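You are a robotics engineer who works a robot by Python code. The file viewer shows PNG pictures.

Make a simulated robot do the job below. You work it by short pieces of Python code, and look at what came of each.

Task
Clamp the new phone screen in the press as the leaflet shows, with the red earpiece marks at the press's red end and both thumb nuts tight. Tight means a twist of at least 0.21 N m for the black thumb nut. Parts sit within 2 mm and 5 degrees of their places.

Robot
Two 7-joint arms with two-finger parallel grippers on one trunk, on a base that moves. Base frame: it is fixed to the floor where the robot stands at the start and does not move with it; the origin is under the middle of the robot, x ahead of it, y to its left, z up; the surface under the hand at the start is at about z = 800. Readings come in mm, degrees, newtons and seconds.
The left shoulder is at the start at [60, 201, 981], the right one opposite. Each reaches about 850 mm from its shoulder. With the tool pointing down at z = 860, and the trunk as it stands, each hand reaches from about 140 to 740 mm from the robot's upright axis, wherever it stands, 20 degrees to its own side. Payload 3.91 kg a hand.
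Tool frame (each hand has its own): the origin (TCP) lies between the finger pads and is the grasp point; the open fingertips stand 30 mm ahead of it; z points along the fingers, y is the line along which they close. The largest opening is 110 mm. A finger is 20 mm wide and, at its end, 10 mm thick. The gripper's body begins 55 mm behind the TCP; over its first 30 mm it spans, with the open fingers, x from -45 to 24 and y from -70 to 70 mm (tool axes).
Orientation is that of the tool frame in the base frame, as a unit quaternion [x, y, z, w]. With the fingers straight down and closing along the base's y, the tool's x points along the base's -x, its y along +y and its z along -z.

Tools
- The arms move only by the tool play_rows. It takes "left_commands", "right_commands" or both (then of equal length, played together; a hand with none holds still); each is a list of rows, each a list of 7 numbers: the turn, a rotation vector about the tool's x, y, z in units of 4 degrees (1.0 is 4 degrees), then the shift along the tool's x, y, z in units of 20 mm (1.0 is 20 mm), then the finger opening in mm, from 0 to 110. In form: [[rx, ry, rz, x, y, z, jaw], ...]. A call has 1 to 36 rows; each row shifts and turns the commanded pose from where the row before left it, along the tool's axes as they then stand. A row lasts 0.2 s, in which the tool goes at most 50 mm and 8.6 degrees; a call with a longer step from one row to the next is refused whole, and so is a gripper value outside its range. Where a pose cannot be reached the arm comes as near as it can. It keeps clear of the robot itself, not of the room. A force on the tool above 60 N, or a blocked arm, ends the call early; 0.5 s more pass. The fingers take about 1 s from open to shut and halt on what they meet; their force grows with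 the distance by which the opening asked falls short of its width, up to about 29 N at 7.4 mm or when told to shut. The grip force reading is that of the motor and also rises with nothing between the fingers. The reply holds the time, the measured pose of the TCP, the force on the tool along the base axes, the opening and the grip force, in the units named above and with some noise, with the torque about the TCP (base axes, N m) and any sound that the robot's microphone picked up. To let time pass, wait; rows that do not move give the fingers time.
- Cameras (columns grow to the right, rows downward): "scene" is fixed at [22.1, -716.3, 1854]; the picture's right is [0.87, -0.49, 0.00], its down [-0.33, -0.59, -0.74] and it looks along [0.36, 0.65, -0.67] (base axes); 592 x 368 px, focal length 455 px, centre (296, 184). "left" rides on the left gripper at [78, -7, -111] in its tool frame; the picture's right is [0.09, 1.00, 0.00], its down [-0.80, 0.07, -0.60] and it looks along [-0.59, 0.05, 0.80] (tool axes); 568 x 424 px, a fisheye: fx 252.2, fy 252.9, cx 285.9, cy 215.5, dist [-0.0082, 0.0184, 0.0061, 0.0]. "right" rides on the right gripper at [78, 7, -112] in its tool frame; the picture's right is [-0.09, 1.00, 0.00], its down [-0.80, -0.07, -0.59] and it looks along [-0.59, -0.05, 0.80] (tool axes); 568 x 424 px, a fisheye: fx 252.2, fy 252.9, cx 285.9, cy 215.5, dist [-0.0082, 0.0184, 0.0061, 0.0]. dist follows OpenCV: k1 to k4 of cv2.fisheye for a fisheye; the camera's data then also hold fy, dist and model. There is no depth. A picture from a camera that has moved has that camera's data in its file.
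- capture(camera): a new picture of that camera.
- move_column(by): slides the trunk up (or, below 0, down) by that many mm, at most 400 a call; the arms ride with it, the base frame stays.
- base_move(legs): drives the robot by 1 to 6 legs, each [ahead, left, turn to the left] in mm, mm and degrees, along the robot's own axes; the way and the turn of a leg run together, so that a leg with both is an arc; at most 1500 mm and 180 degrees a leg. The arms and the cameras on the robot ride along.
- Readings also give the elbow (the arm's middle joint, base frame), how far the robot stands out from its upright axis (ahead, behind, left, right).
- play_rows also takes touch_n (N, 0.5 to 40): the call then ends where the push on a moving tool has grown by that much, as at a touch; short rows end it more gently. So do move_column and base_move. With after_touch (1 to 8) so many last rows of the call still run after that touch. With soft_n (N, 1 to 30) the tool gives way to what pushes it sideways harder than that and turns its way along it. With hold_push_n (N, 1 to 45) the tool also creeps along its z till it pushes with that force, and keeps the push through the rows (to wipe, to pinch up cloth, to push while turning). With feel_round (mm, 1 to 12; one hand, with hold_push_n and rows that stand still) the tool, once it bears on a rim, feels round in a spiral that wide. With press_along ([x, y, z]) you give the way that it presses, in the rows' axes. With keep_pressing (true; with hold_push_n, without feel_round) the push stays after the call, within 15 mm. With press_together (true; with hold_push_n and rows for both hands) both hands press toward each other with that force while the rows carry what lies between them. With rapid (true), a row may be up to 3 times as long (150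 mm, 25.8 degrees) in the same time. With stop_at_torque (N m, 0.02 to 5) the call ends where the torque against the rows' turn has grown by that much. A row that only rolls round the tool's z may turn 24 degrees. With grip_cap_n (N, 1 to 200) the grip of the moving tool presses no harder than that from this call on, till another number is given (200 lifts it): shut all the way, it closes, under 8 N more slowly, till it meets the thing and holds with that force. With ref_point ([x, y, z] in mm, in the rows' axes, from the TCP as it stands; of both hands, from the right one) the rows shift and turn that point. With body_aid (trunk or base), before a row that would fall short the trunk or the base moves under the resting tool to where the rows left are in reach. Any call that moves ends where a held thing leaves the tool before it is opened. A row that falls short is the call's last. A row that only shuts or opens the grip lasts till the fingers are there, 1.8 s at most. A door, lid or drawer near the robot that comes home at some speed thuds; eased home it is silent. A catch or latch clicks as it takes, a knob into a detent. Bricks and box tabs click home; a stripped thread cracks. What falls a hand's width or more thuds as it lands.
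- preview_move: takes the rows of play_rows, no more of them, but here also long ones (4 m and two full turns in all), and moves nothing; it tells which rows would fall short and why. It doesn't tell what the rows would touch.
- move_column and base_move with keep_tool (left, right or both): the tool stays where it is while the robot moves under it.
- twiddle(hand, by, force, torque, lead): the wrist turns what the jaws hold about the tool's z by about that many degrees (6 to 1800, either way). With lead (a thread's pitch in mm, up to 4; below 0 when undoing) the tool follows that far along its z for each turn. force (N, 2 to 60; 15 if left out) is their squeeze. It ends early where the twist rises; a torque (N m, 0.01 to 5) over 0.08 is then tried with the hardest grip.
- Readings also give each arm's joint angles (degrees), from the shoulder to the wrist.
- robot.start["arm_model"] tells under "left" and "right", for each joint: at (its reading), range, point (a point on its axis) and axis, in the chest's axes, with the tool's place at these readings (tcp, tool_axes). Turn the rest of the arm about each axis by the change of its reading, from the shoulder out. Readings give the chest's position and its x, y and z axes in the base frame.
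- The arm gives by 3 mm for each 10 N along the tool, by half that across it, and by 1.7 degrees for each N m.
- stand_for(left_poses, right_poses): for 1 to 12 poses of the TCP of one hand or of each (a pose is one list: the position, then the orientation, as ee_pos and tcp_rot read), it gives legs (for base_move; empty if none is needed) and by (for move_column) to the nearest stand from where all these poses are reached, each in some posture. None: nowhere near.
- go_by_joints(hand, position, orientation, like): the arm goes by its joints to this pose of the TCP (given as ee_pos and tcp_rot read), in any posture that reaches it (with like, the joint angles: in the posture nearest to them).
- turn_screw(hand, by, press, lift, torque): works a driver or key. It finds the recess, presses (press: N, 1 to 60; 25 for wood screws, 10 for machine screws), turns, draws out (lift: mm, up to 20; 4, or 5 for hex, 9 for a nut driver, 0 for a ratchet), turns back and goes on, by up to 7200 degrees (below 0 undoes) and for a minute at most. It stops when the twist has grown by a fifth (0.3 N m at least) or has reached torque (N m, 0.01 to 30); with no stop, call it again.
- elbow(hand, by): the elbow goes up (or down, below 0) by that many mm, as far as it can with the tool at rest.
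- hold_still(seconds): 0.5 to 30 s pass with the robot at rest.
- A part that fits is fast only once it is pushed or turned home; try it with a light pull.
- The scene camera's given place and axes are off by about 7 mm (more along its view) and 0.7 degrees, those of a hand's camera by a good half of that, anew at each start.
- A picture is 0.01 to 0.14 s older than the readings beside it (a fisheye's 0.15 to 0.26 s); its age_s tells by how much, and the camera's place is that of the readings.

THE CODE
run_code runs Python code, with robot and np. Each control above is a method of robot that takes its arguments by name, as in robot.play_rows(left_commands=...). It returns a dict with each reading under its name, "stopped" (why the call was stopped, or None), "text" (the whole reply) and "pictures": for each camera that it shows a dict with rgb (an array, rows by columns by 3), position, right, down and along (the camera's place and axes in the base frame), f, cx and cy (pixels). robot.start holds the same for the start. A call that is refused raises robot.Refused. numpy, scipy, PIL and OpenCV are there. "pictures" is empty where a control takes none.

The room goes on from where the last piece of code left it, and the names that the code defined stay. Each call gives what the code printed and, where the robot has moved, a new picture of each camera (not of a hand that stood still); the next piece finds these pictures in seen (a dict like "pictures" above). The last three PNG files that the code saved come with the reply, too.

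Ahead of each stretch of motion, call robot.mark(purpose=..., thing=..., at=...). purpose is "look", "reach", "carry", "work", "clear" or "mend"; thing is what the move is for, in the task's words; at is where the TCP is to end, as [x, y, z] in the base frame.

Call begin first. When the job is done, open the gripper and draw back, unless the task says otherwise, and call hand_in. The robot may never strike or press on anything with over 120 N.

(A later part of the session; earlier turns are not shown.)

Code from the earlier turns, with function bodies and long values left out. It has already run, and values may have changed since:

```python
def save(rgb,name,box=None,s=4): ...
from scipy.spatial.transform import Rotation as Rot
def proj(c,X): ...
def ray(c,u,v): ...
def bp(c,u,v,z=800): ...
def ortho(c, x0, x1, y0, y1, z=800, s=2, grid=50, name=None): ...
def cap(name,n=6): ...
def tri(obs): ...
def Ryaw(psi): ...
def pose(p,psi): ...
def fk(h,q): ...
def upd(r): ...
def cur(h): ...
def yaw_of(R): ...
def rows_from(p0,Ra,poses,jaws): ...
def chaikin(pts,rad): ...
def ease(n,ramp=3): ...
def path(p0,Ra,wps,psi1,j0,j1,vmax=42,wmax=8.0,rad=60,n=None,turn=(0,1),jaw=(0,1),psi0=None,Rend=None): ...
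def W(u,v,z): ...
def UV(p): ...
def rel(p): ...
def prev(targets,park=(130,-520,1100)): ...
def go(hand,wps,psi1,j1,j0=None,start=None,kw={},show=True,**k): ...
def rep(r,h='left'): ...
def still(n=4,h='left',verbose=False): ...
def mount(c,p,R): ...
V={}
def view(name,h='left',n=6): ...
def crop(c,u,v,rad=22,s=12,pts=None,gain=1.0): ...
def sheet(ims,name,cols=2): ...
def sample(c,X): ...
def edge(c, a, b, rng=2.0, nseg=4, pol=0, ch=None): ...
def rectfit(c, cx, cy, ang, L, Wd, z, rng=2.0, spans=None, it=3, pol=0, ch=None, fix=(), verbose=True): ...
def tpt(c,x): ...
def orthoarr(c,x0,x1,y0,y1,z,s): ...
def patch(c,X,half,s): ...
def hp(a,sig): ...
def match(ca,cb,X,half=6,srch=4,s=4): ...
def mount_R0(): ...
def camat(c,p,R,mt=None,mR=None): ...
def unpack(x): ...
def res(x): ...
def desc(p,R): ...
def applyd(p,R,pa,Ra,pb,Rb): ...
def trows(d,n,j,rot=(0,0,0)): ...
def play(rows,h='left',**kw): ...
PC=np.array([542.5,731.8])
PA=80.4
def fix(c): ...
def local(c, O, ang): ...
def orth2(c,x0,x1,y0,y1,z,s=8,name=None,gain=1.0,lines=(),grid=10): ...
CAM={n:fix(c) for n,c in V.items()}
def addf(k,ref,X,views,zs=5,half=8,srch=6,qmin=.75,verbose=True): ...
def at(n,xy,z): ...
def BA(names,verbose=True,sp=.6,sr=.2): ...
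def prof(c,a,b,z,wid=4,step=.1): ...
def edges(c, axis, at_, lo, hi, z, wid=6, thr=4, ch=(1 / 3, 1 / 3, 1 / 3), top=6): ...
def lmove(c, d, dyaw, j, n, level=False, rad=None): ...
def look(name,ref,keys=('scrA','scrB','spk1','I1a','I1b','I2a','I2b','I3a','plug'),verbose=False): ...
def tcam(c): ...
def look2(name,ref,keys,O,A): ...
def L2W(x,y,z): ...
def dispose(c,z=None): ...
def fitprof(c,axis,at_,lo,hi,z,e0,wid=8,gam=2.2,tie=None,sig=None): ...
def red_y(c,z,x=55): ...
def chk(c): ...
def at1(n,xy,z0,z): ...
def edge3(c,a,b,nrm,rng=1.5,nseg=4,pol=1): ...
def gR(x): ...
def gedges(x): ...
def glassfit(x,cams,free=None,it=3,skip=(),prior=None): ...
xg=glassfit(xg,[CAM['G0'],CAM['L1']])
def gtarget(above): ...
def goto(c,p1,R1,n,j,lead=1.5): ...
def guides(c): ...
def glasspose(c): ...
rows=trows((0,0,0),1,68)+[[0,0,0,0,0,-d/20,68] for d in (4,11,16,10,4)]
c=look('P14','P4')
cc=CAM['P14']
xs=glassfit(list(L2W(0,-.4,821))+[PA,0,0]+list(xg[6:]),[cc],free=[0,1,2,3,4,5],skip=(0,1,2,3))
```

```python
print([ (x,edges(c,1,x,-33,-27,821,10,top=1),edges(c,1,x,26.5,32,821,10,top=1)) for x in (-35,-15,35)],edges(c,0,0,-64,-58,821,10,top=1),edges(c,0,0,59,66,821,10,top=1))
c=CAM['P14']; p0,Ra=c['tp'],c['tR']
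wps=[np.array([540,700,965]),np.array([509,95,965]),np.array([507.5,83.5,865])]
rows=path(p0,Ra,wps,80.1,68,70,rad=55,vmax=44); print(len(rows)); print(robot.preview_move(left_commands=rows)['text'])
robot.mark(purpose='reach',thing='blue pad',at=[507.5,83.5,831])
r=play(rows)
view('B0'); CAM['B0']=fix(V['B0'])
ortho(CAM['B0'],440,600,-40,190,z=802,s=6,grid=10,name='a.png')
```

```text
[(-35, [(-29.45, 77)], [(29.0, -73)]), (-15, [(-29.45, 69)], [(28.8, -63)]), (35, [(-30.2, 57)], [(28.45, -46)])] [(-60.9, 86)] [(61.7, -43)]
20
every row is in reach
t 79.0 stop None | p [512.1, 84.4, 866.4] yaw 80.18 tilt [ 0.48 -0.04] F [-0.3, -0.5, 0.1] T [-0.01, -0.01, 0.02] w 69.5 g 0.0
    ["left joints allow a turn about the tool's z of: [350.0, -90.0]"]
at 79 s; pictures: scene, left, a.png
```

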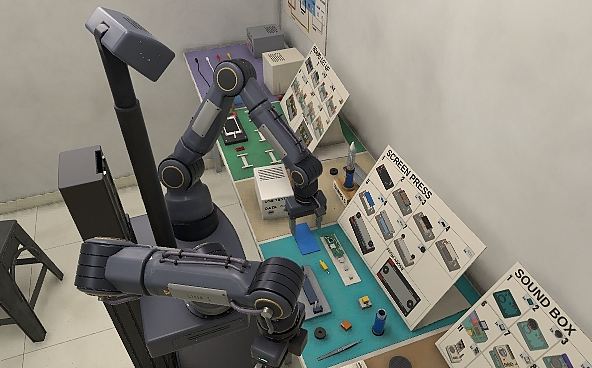

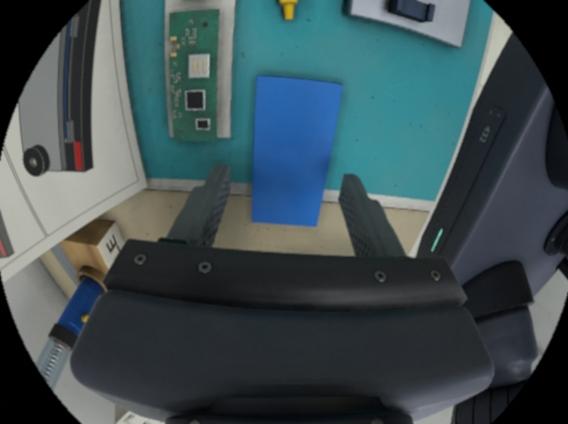

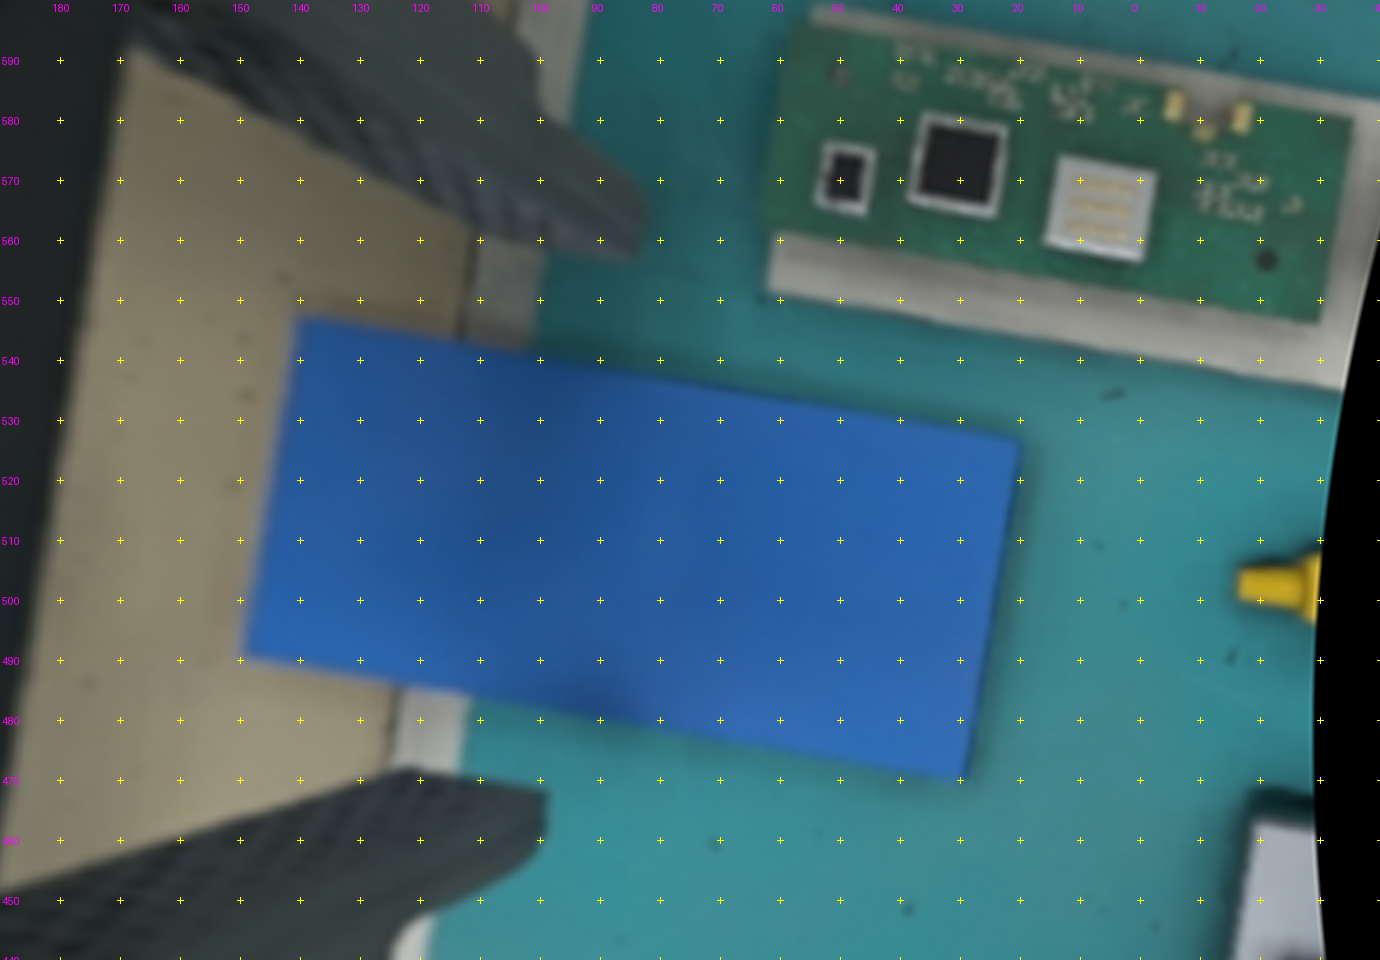

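```python
c=CAM['B0']; x=rectfit(c,508.7,84.6,80.1,122.5,58,802,rng=2,ch=[0,1,-1])
BC=x[:2];BAng=x[2]
cl=local(c,BC,BAng); print(desc(cl['tp'],cl['tR']))
rows=lmove(cl,(-cl['tp'][0],-cl['tp'][1],836-cl['tp'][2]),-yaw_of(cl['tR']),66,4,level=True)+trows((0,0,10),8,66)
r=play(rows,touch_n=2.5)
view('B1'); t=tcam(V['B1'])
SPB=[(0,-56,-15),(1,-56,-15),(0,22,50),(1,22,50),(3,-24,24)]
rectfit(t,0,0,0,x[3],58,-28.5,rng=2.5,ch=[0,1,-1],spans=SPB,fix=(3,))
save(V['B1']['rgb'],'a.png',(190,60,400,260),5)
```

```text
rect [508.66  84.81  80.14 122.7   57.97] rms 0.06
[  0.18  -3.46 866.4    0.04   0.48  -0.04]
t 82.1 stop stopped in row 11 (left hand): the force on the tool changed by as much as was asked; the commanded pose now lies on the row's line, as far along as the tool got | p [506.4, 86.5, 830.8] yaw 80.18 tilt [-0.32  0.03] F [0.3, 0.7, 0.0] T [-0.06, 0.01, 0.01] w 65.7 g 0.1
    ["left joints allow a turn about the tool's z of: [350.0, -90.0]", "stopped in row 11 (left hand): the force on the tool changed by as much as was asked; the commanded pose now lies on the row's line, as far along as the tool got"]
rect [ -1.23  -0.    -0.07 122.7   58.03] rms 0.06
at 82 s; pictures: scene, left, a.png
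```

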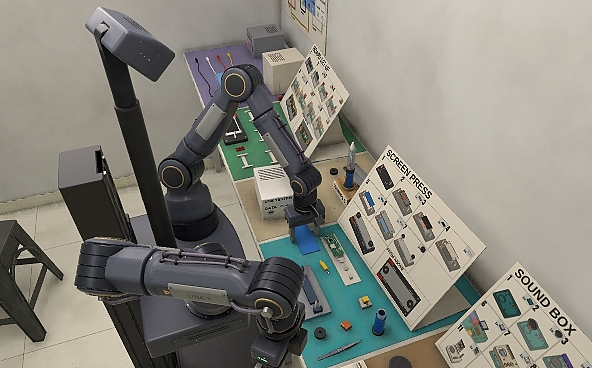

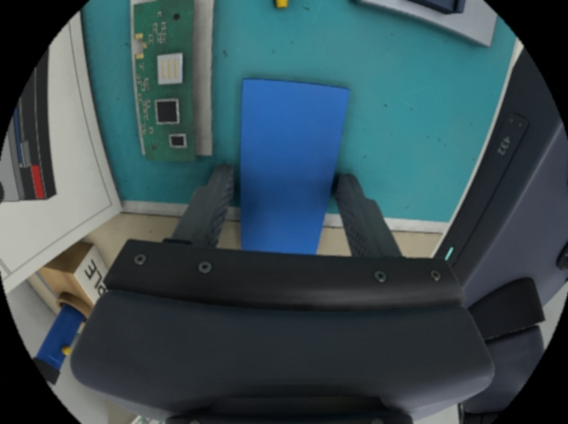

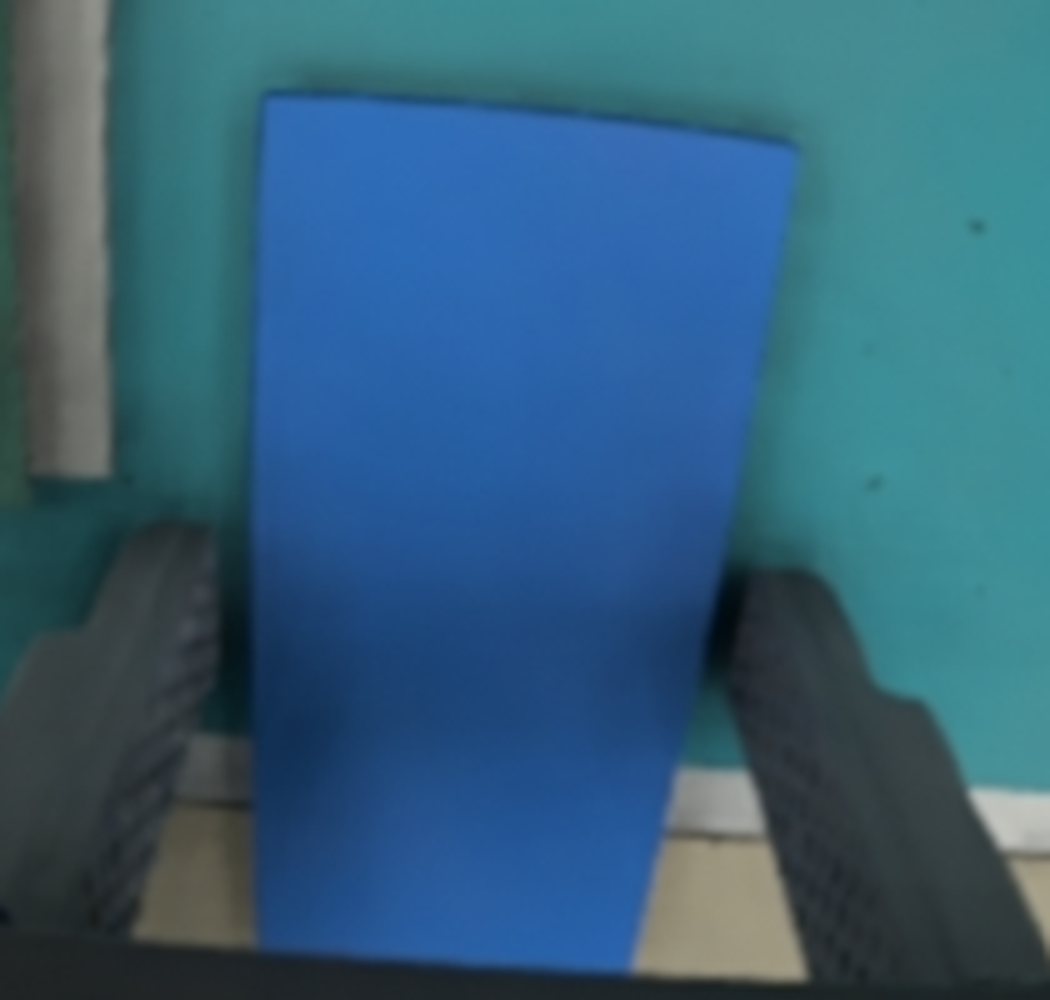

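```python
r=play(trows((0,0,-0.3),1,66)+trows((0,0,0),1,46),grip_cap_n=13)
view('B2'); t=tcam(V['B2'])
xb=rectfit(t,-1.2,0,0,x[3],58,-28.7,rng=2,ch=[0,1,-1],spans=SPB,fix=(3,))
```

```text
t 83.4 stop None | p [506.6, 86.0, 830.9] yaw 80.18 tilt [-0.32  0.03] F [-0.9, 0.4, 0.0] T [-0.01, 0.0, 0.02] w 57.0 g 10.6
    ["left joints allow a turn about the tool's z of: [350.0, -90.0]"]
rect [  0.02   0.01  -0.08 122.7   58.26] rms 0.05
at 83 s; pictures: scene, left
```

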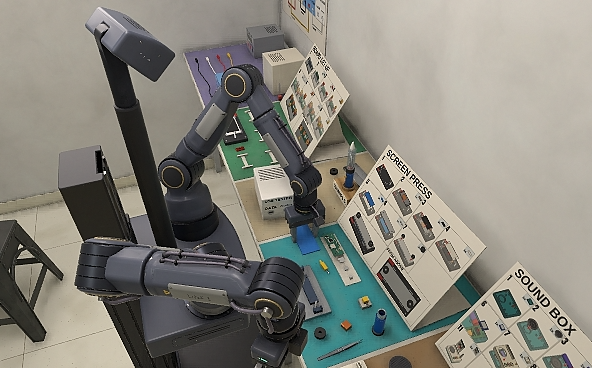

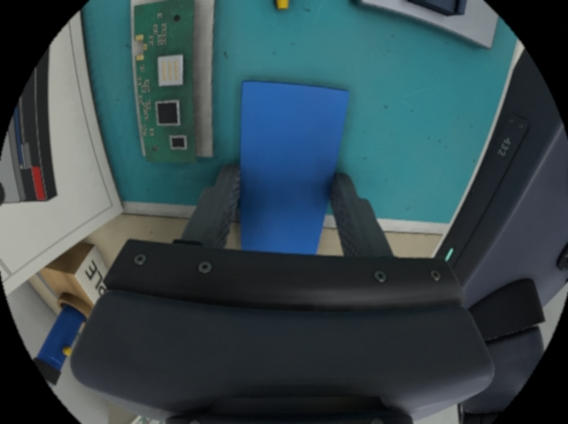

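```python
p0,Ra=cur('left')
wps=[np.r_[p0[:2],968],L2W(-25,0,968),L2W(0,-2,862)]
rows=path(p0,Ra,wps,PA-.2,46,46,rad=52,vmax=40); print(len(rows)); print(robot.preview_move(left_commands=rows)['text'])
robot.mark(purpose='carry',thing='blue pad',at=[542.5,731.8,852])
r=play(rows)
c=look('P15','P11'); guides(c)
def padpose(c): return rectfit(c,c['tp'][0],c['tp'][1],yaw_of(c['tR']),122.7,58.2,c['tp'][2]-28.7,rng=1.5,ch=[1,0,-1],spans=SPB,fix=(3,))
xp=padpose(c)
orth2(c,-105,70,-55,55,823.5,s=7,name='a.png',gain=1.2)
```

```text
24
every row is in reach
t 88.7 stop None | p [543.4, 731.2, 860.2] yaw 80.18 tilt [-0.16  0.01] F [0.3, -0.2, -0.2] T [-0.03, -0.03, -0.01] w 57.0 g 11.3
    ["left joints allow a turn about the tool's z of: [220.0, -180.0]"]
P15 9 pts cost 2.9 corr [-0.76  0.71 -1.47  0.09  0.02 -0.04]
local pose [  0.01   0.41 859.64  -0.26  -0.2   -0.07]
guides y [(-33.45, 30), (-30.4, -28), (-29.35, 20)] [(28.85, -59), (30.3, 66), (33.0, -66)] gap [(-11.1, -46), (11.1, 60)] x [(-65.25, 64), (-62.25, -55)] [(-65.55, 50), (-62.45, -35), (-61.3, 15)]
rect [ -0.08   0.49  -0.26 122.7   58.41] rms 0.11
at 89 s; pictures: scene, left, a.png
```

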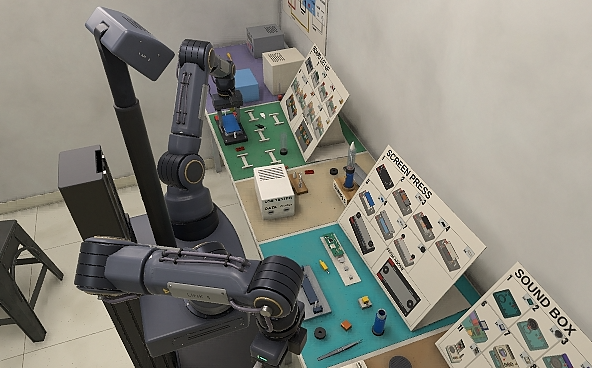

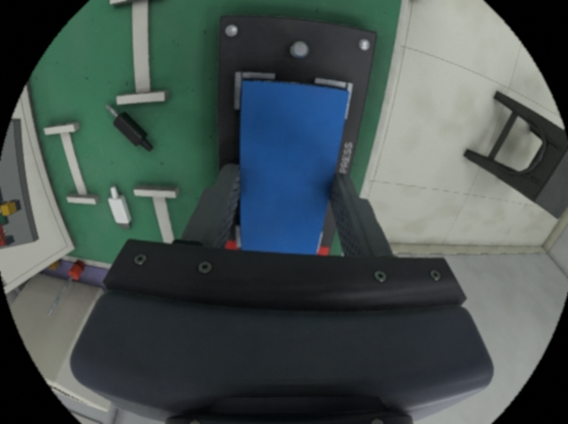

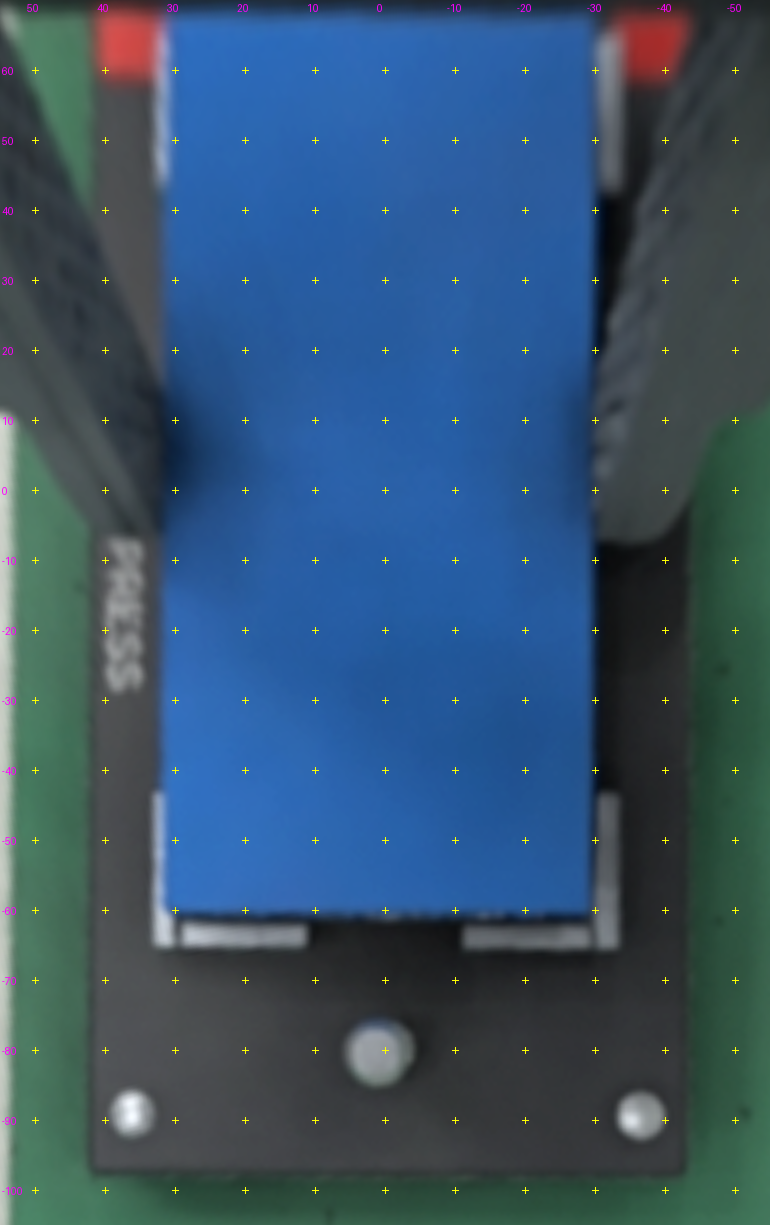

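```python
r=play(trows((-.15,-.8,3),2,46,rot=(0,0,-.1))+trows((0,0,8.5),8,46),touch_n=3)
c=look('P16','P13'); guides(c); xp=padpose(c)
rectfit(tcam(V['P16']),0,0,0,122.7,58.2,-28.7,rng=1.5,ch=[1,0,-1],spans=SPB,fix=(3,))
save(V['P16']['rgb'],'a.png',(215,60,375,260),6)
```

```text
t 91.0 stop stopped in row 9 (left hand): the force on the tool changed by as much as was asked; the commanded pose now lies on the row's line, as far along as the tool got | p [545.4, 732.1, 853.7] yaw 80.18 tilt [0.34 0.13] F [-0.5, 0.0, -0.3] T [-0.03, 0.0, 0.01] w 57.0 g 10.6
    ["left joints allow a turn about the tool's z of: [220.0, -180.0]", "stopped in row 9 (left hand): the force on the tool changed by as much as was asked; the commanded pose now lies on the row's line, as far along as the tool got"]
P16 9 pts cost 7.2 corr [-1.14 -0.3  -0.81  0.08  0.06 -0.01]
local pose [  0.04  -1.7  852.93  -0.23   0.27   0.07]
guides y [(-33.55, 44), (-31.1, -18)] [(28.85, -63), (30.25, 68), (33.0, -70)] gap [(-11.15, -60), (11.05, 87)] x [(-65.35, 84), (-62.3, -73), (-61.3, 21)] [(-65.55, 63), (-62.5, -50), (-61.4, 29)]
rect [ -0.19  -1.9   -0.19 122.7   58.31] rms 0.11
rect [ -0.21  -0.05   0.05 122.7   58.32] rms 0.11
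at 91 s; pictures: scene, left, a.png
```

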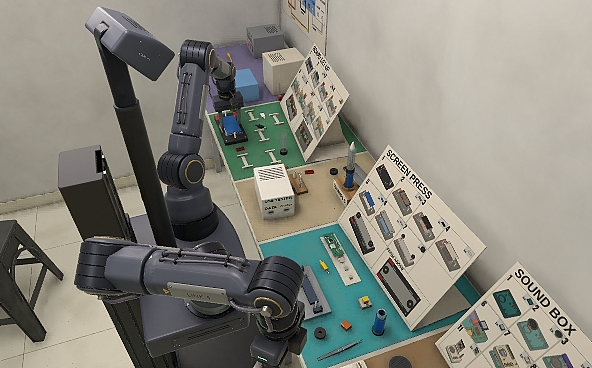

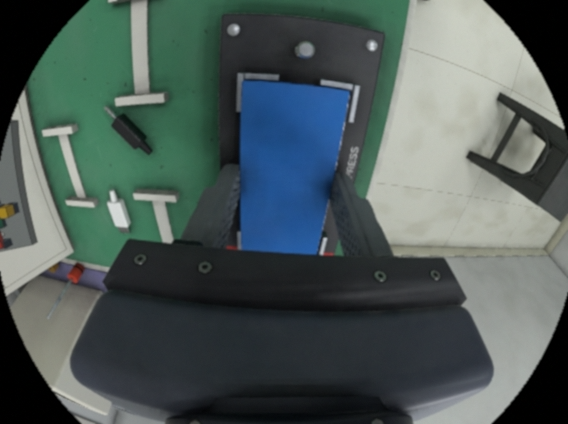

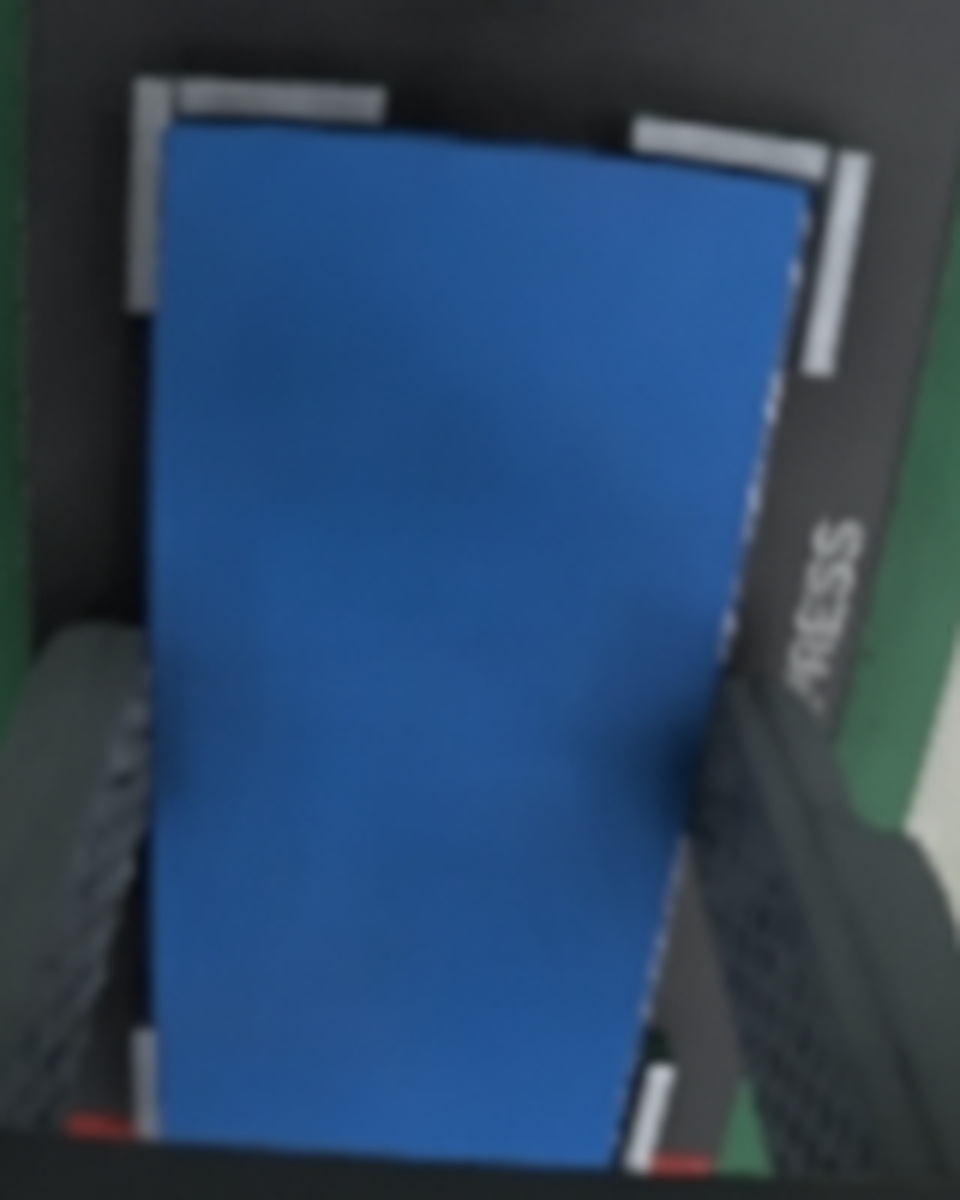

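```python
r=play(trows((-.2,1.3,-0.2),3,46))
c=look('P17','P16'); xp=padpose(c)
```

```text
t 92.7 stop None | p [543.7, 731.4, 854.5] yaw 80.02 tilt [0.25 0.06] F [0.1, 1.1, 0.8] T [-0.01, -0.01, -0.04] w 57.0 g 10.1
    ["left joints allow a turn about the tool's z of: [220.0, -180.0]"]
P17 9 pts cost 7.0 corr [-0.67  0.36 -1.01  0.07 -0.05  0.12]
local pose [ -0.17  -0.48 852.88  -0.26   0.28  -0.02]
rect [ -0.35  -0.65  -0.28 122.7   58.52] rms 0.07
at 93 s; pictures: scene
```

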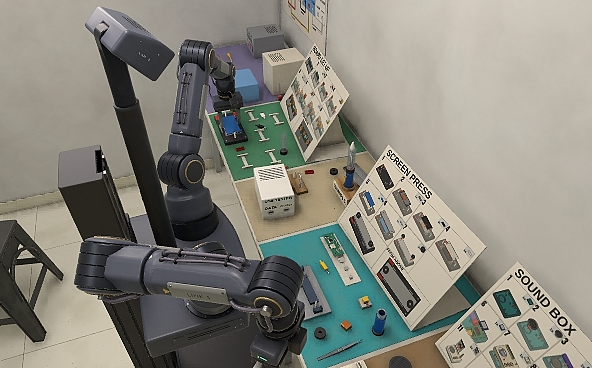

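```python
r=play(trows((-.3,.15,0.4),1,46)+trows((0,0,4.5),5,46),touch_n=3.5)
c=look('P18','P17'); xp=padpose(c); guides(c)
save(V['P18']['rgb'],'a.png',(215,60,375,260),6)
```

```text
t 94.2 stop stopped in row 5 (left hand): the force on the tool changed by as much as was asked; the commanded pose now lies on the row's line, as far along as the tool got | p [544.2, 731.1, 854.1] yaw 80.18 tilt [0.26 0.22] F [0.2, -0.1, -0.2] T [0.0, 0.01, 0.06] w 57.0 g 10.9
    ["left joints allow a turn about the tool's z of: [220.0, -180.0]", "stopped in row 5 (left hand): the force on the tool changed by as much as was asked; the commanded pose now lies on the row's line, as far along as the tool got"]
P18 9 pts cost 3.9 corr [-1.05  0.11 -1.34  0.11  0.01 -0.01]
local pose [ -0.46  -0.87 852.6   -0.22   0.23   0.11]
rect [ -0.59  -0.97  -0.31 122.7   58.57] rms 0.10
guides y [(-33.5, 44), (-30.6, -27), (-29.45, 18)] [(28.9, -66), (30.2, 70), (33.0, -67)] gap [(-11.15, -46), (11.1, 74)] x [(-65.3, 72), (-62.45, -50), (-61.35, 21)] [(-65.6, 51), (-62.65, -30), (-61.45, 19)]
at 94 s; pictures: scene, a.png
```

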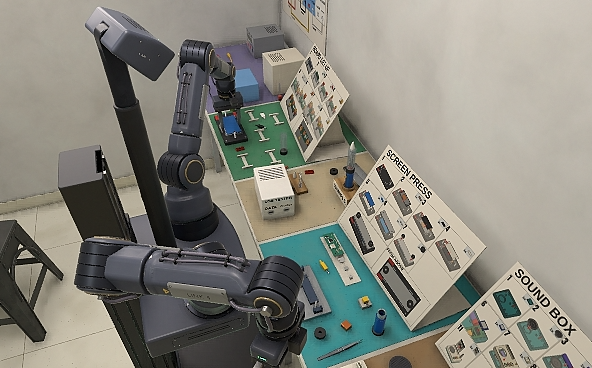

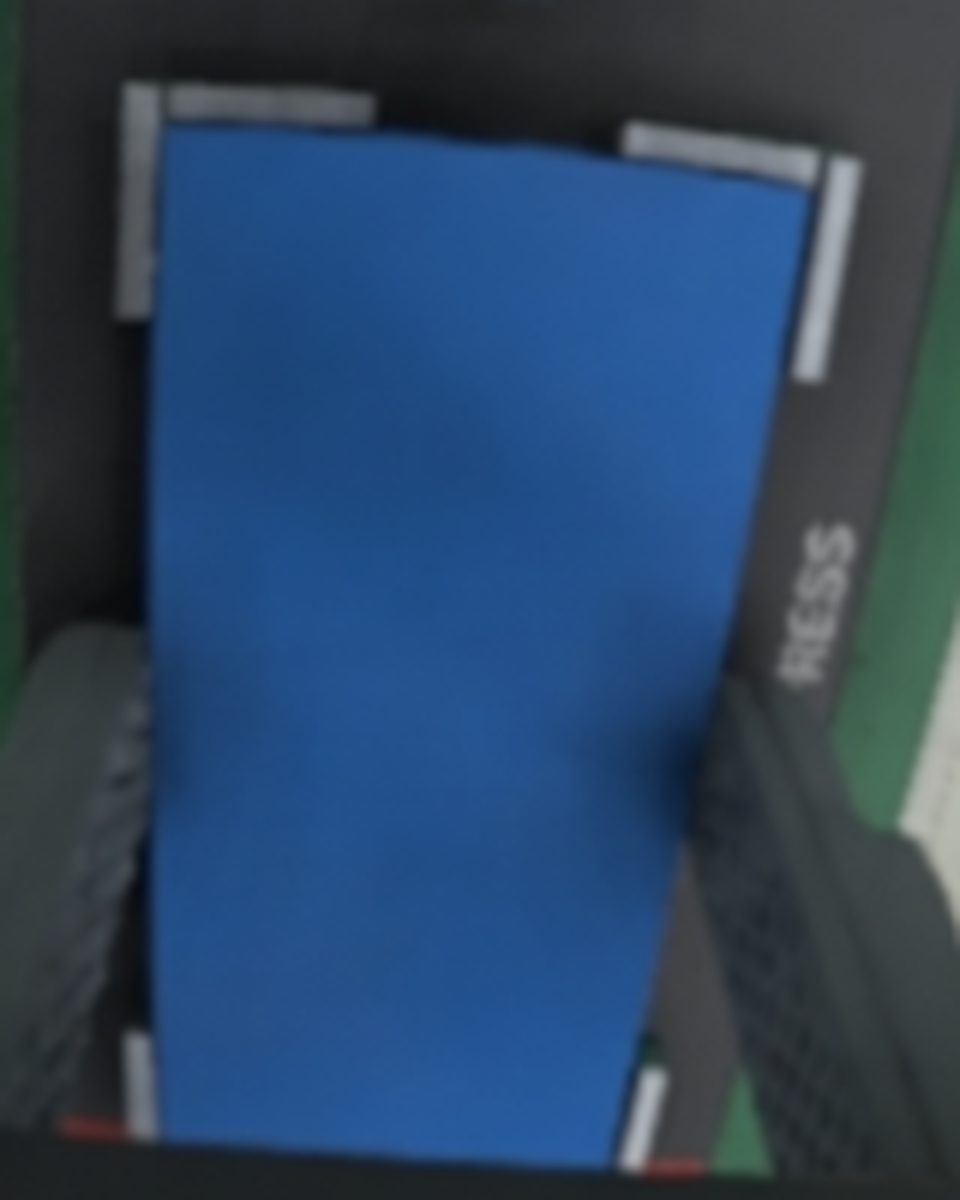

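```python
r=play(trows((-.4,.7,0),3,46,rot=(0,0,-.1))+trows((0,0,0),3,46),hold_push_n=3)
c=look('P19','P18'); xp=padpose(c); guides(c)
save(V['P19']['rgb'],'a.png',(215,60,375,260),6)
```

```text
t 95.5 stop None | p [544.6, 731.4, 852.8] yaw 80.18 tilt [0.28 0.38] F [0.5, 1.4, 3.6] T [-0.06, 0.09, 0.04] w 57.0 g 10.8
    ["left joints allow a turn about the tool's z of: [220.0, -180.0]"]
P19 9 pts cost 4.5 corr [-1.28  0.12 -0.64  0.21 -0.01 -0.03]
local pose [ -0.39  -0.67 852.38  -0.24   0.25   0.17]
rect [ -0.54  -0.81  -0.33 122.7   58.61] rms 0.10
guides y [(-33.5, 41), (-30.55, -40), (-29.4, 25)] [(28.9, -61), (30.2, 69), (33.0, -66)] gap [(-11.1, -51), (11.0, 78)] x [(-65.3, 72), (-62.4, -52), (-61.35, 20)] [(-65.55, 51), (-62.65, -30), (-61.45, 19)]
at 96 s; pictures: scene, a.png
```

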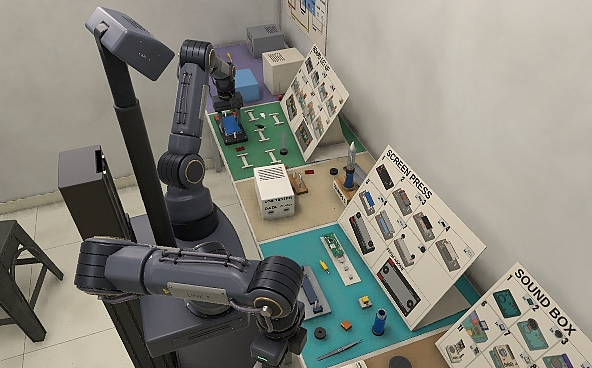

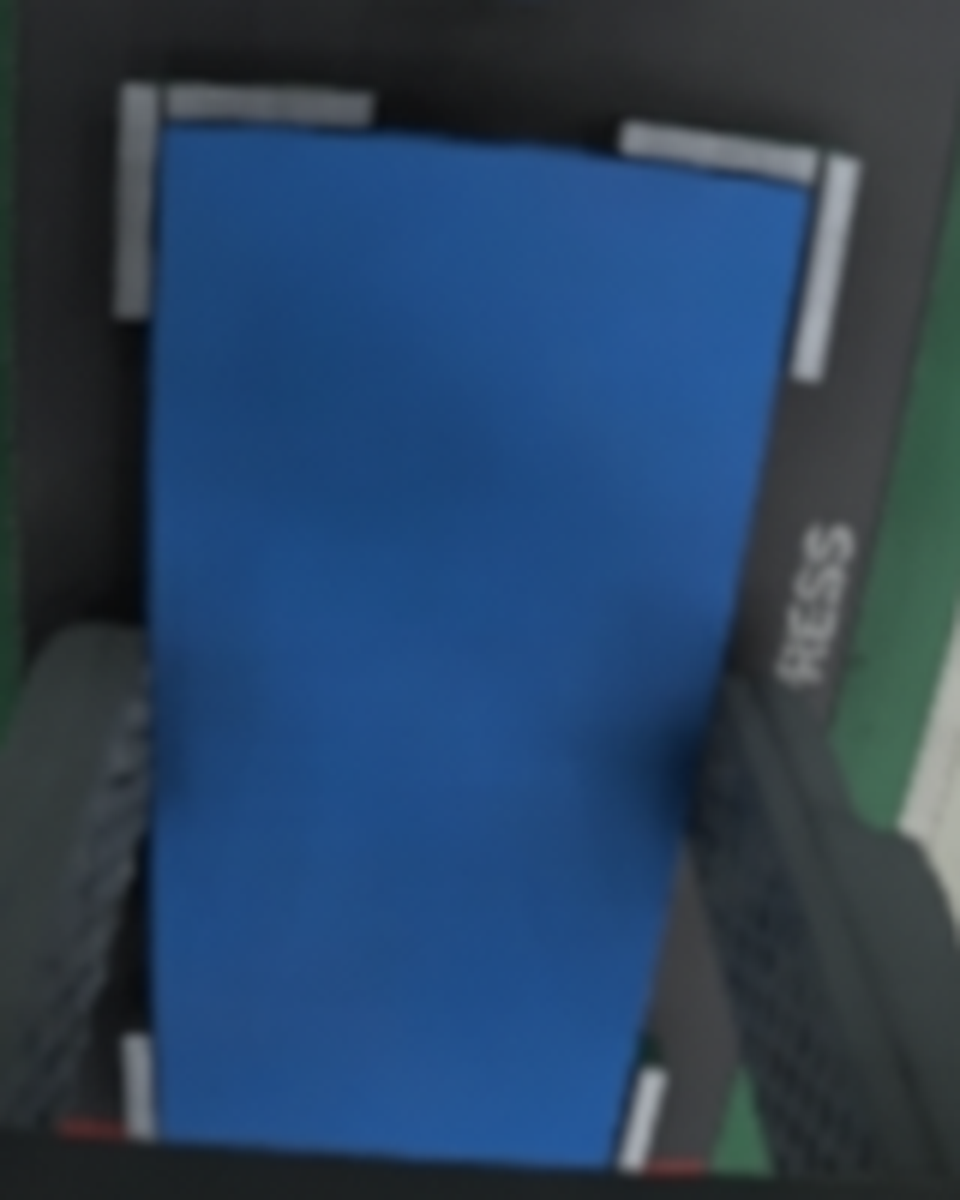

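```python
def padedges(c,z):
    o=[]
    for x in (-38,-28,-18,25,35):
        a=edges(c,1,x,-32,-27,z,8,top=1,ch=(0,0,1));b=edges(c,1,x,26,31,z,8,top=1,ch=(0,0,1)); o.append((x,a[0][0],b[0][0],round(b[0][0]-a[0][0],2),round((b[0][0]+a[0][0])/2,2)))
    print(o,'end',edges(c,0,0,-64,-58,z,14,top=1,ch=(0,0,1)))
padedges(c,823.5)
robot.mark(purpose='clear',thing='blue pad',at=[542.5,731.8,895])
r=play(trows((0,0,-0.8),1,66)+trows((0,0,0),1,68))
c=look('P20','P19'); padedges(c,823.5); guides(c)
save(V['P20']['rgb'],'a.png',(215,60,375,260),6)
```

```text
[(-38, -30.0, 28.8, 58.8, -0.6), (-28, -30.1, 28.7, 58.8, -0.7), (-18, -30.0, 28.65, 58.65, -0.68), (25, -30.15, 28.35, 58.5, -0.9), (35, -30.25, 28.25, 58.5, -1.0)] end [(-61.9, 61)]
t 97.1 stop None | p [543.7, 731.0, 852.0] yaw 80.76 tilt [0.19 0.31] F [0.0, 0.0, 0.1] T [0.02, 0.01, 0.01] w 68.3 g 0.0
    ["left joints allow a turn about the tool's z of: [220.0, -180.0]"]
P20 9 pts cost 5.5 corr [-0.87  0.39 -0.43  0.09  0.02 -0.14]
local pose [ -0.39  -0.41 851.65   0.22   0.16   0.22]
[(-38, -29.8, 28.9, 58.7, -0.45), (-28, -29.8, 28.85, 58.65, -0.47), (-18, -29.7, 28.8, 58.5, -0.45), (25, -30.0, 28.4, 58.4, -0.8), (35, -30.15, 28.35, 58.5, -0.9)] end [(-61.6, 58)]
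guides y [(-33.65, 46), (-30.55, -48), (-29.4, 25)] [(28.8, -61), (30.15, 66), (32.95, -67)] gap [(-11.2, -53), (11.05, 70)] x [(-65.25, 72), (-62.3, -59), (-61.3, 20)] [(-65.55, 53), (-62.6, -34), (-61.4, 20)]
at 97 s; pictures: scene, left, a.png
```

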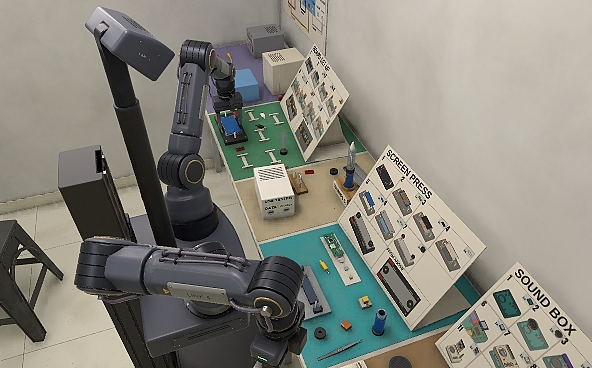

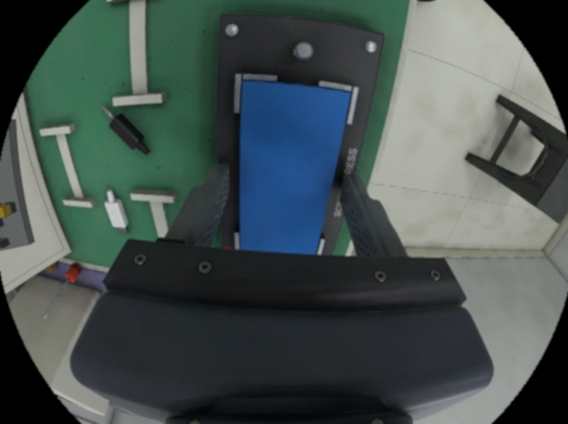

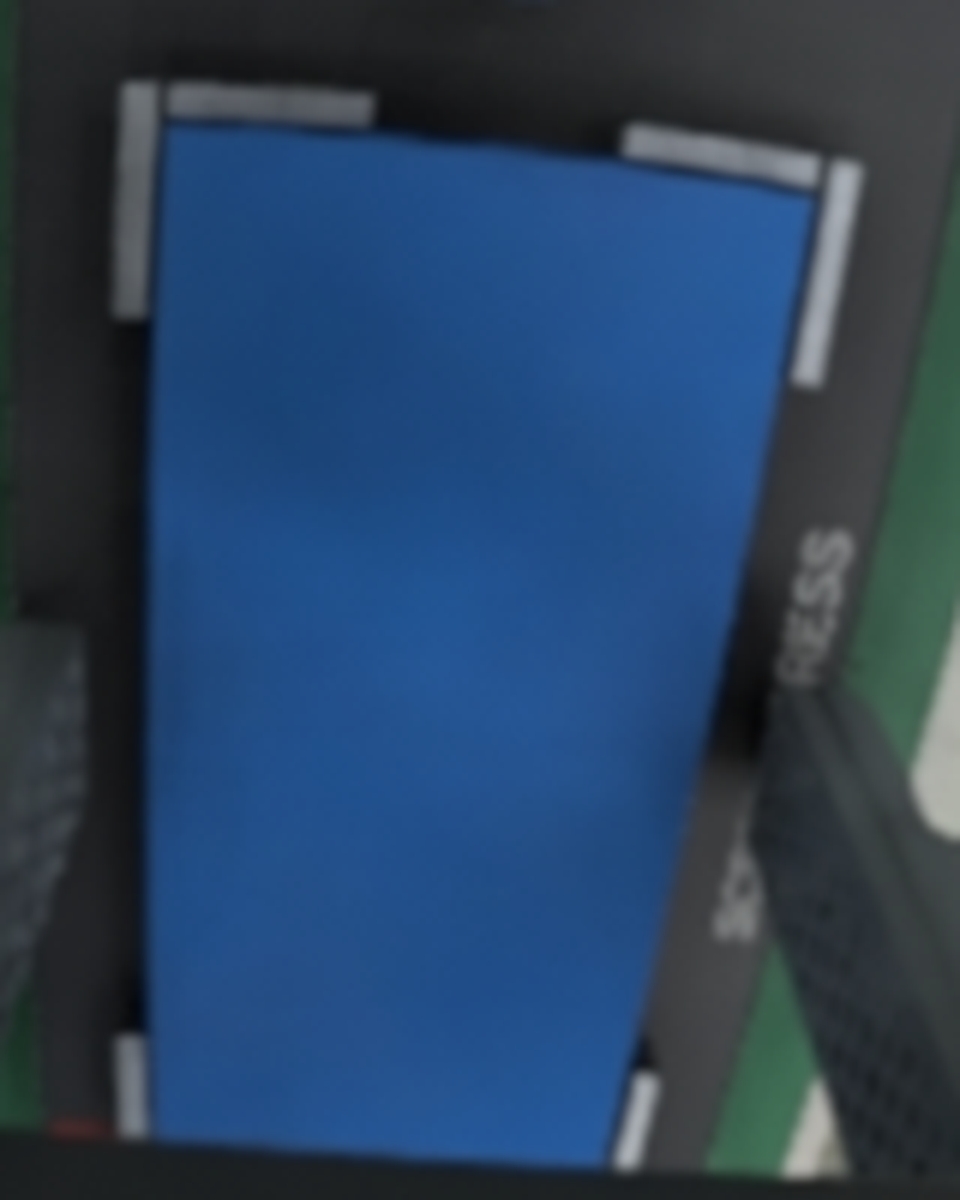

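```python
r=play([[0,0,0,0,0,-d/20,68] for d in (5,14,20,13,5)])
c=look('P21','P14'); padedges(c,823.5)
print('far end',edges(c,0,0,57,66,823.5,14,top=1,ch=(0,0,1)))
orth2(c,-105,120,-55,55,823.5,s=5.5,name='a.png',gain=1.2)
I1=ortho(CAM['G0'],690,900,90,380,z=803,s=3,grid=20); I2=ortho(CAM['D0'],690,900,90,380,z=803,s=3,grid=20); I3=ortho(CAM['G1'],690,900,90,380,z=803,s=3,grid=20); I4=ortho(CAM['L1'],690,900,90,380,z=803,s=3,grid=20)
sheet([I1,I2,I3,I4],'b.png')
```

```text
t 98.6 stop None | p [545.3, 732.4, 909.0] yaw 80.76 tilt [0.26 0.22] F [0.5, -0.3, -0.3] T [-0.01, -0.05, 0.05] w 68.3 g 0.0
    ["left joints allow a turn about the tool's z of: [210.0, -180.0]"]
P21 9 pts cost 2.2 corr [-1.19 -0.45 -0.13  0.02  0.08 -0.12]
local pose [  0.28  -0.62 908.95   0.24   0.18   0.22]
[(-38, -29.7, 28.75, 58.45, -0.47), (-28, -29.7, 28.7, 58.4, -0.5), (-18, -29.75, 28.6, 58.35, -0.57), (25, -29.85, 28.35, 58.2, -0.75), (35, -30.0, 28.3, 58.3, -0.85)] end [(-61.85, 55)]
far end [(60.7, -30)]
at 99 s; pictures: scene, left, a.png, b.png
```

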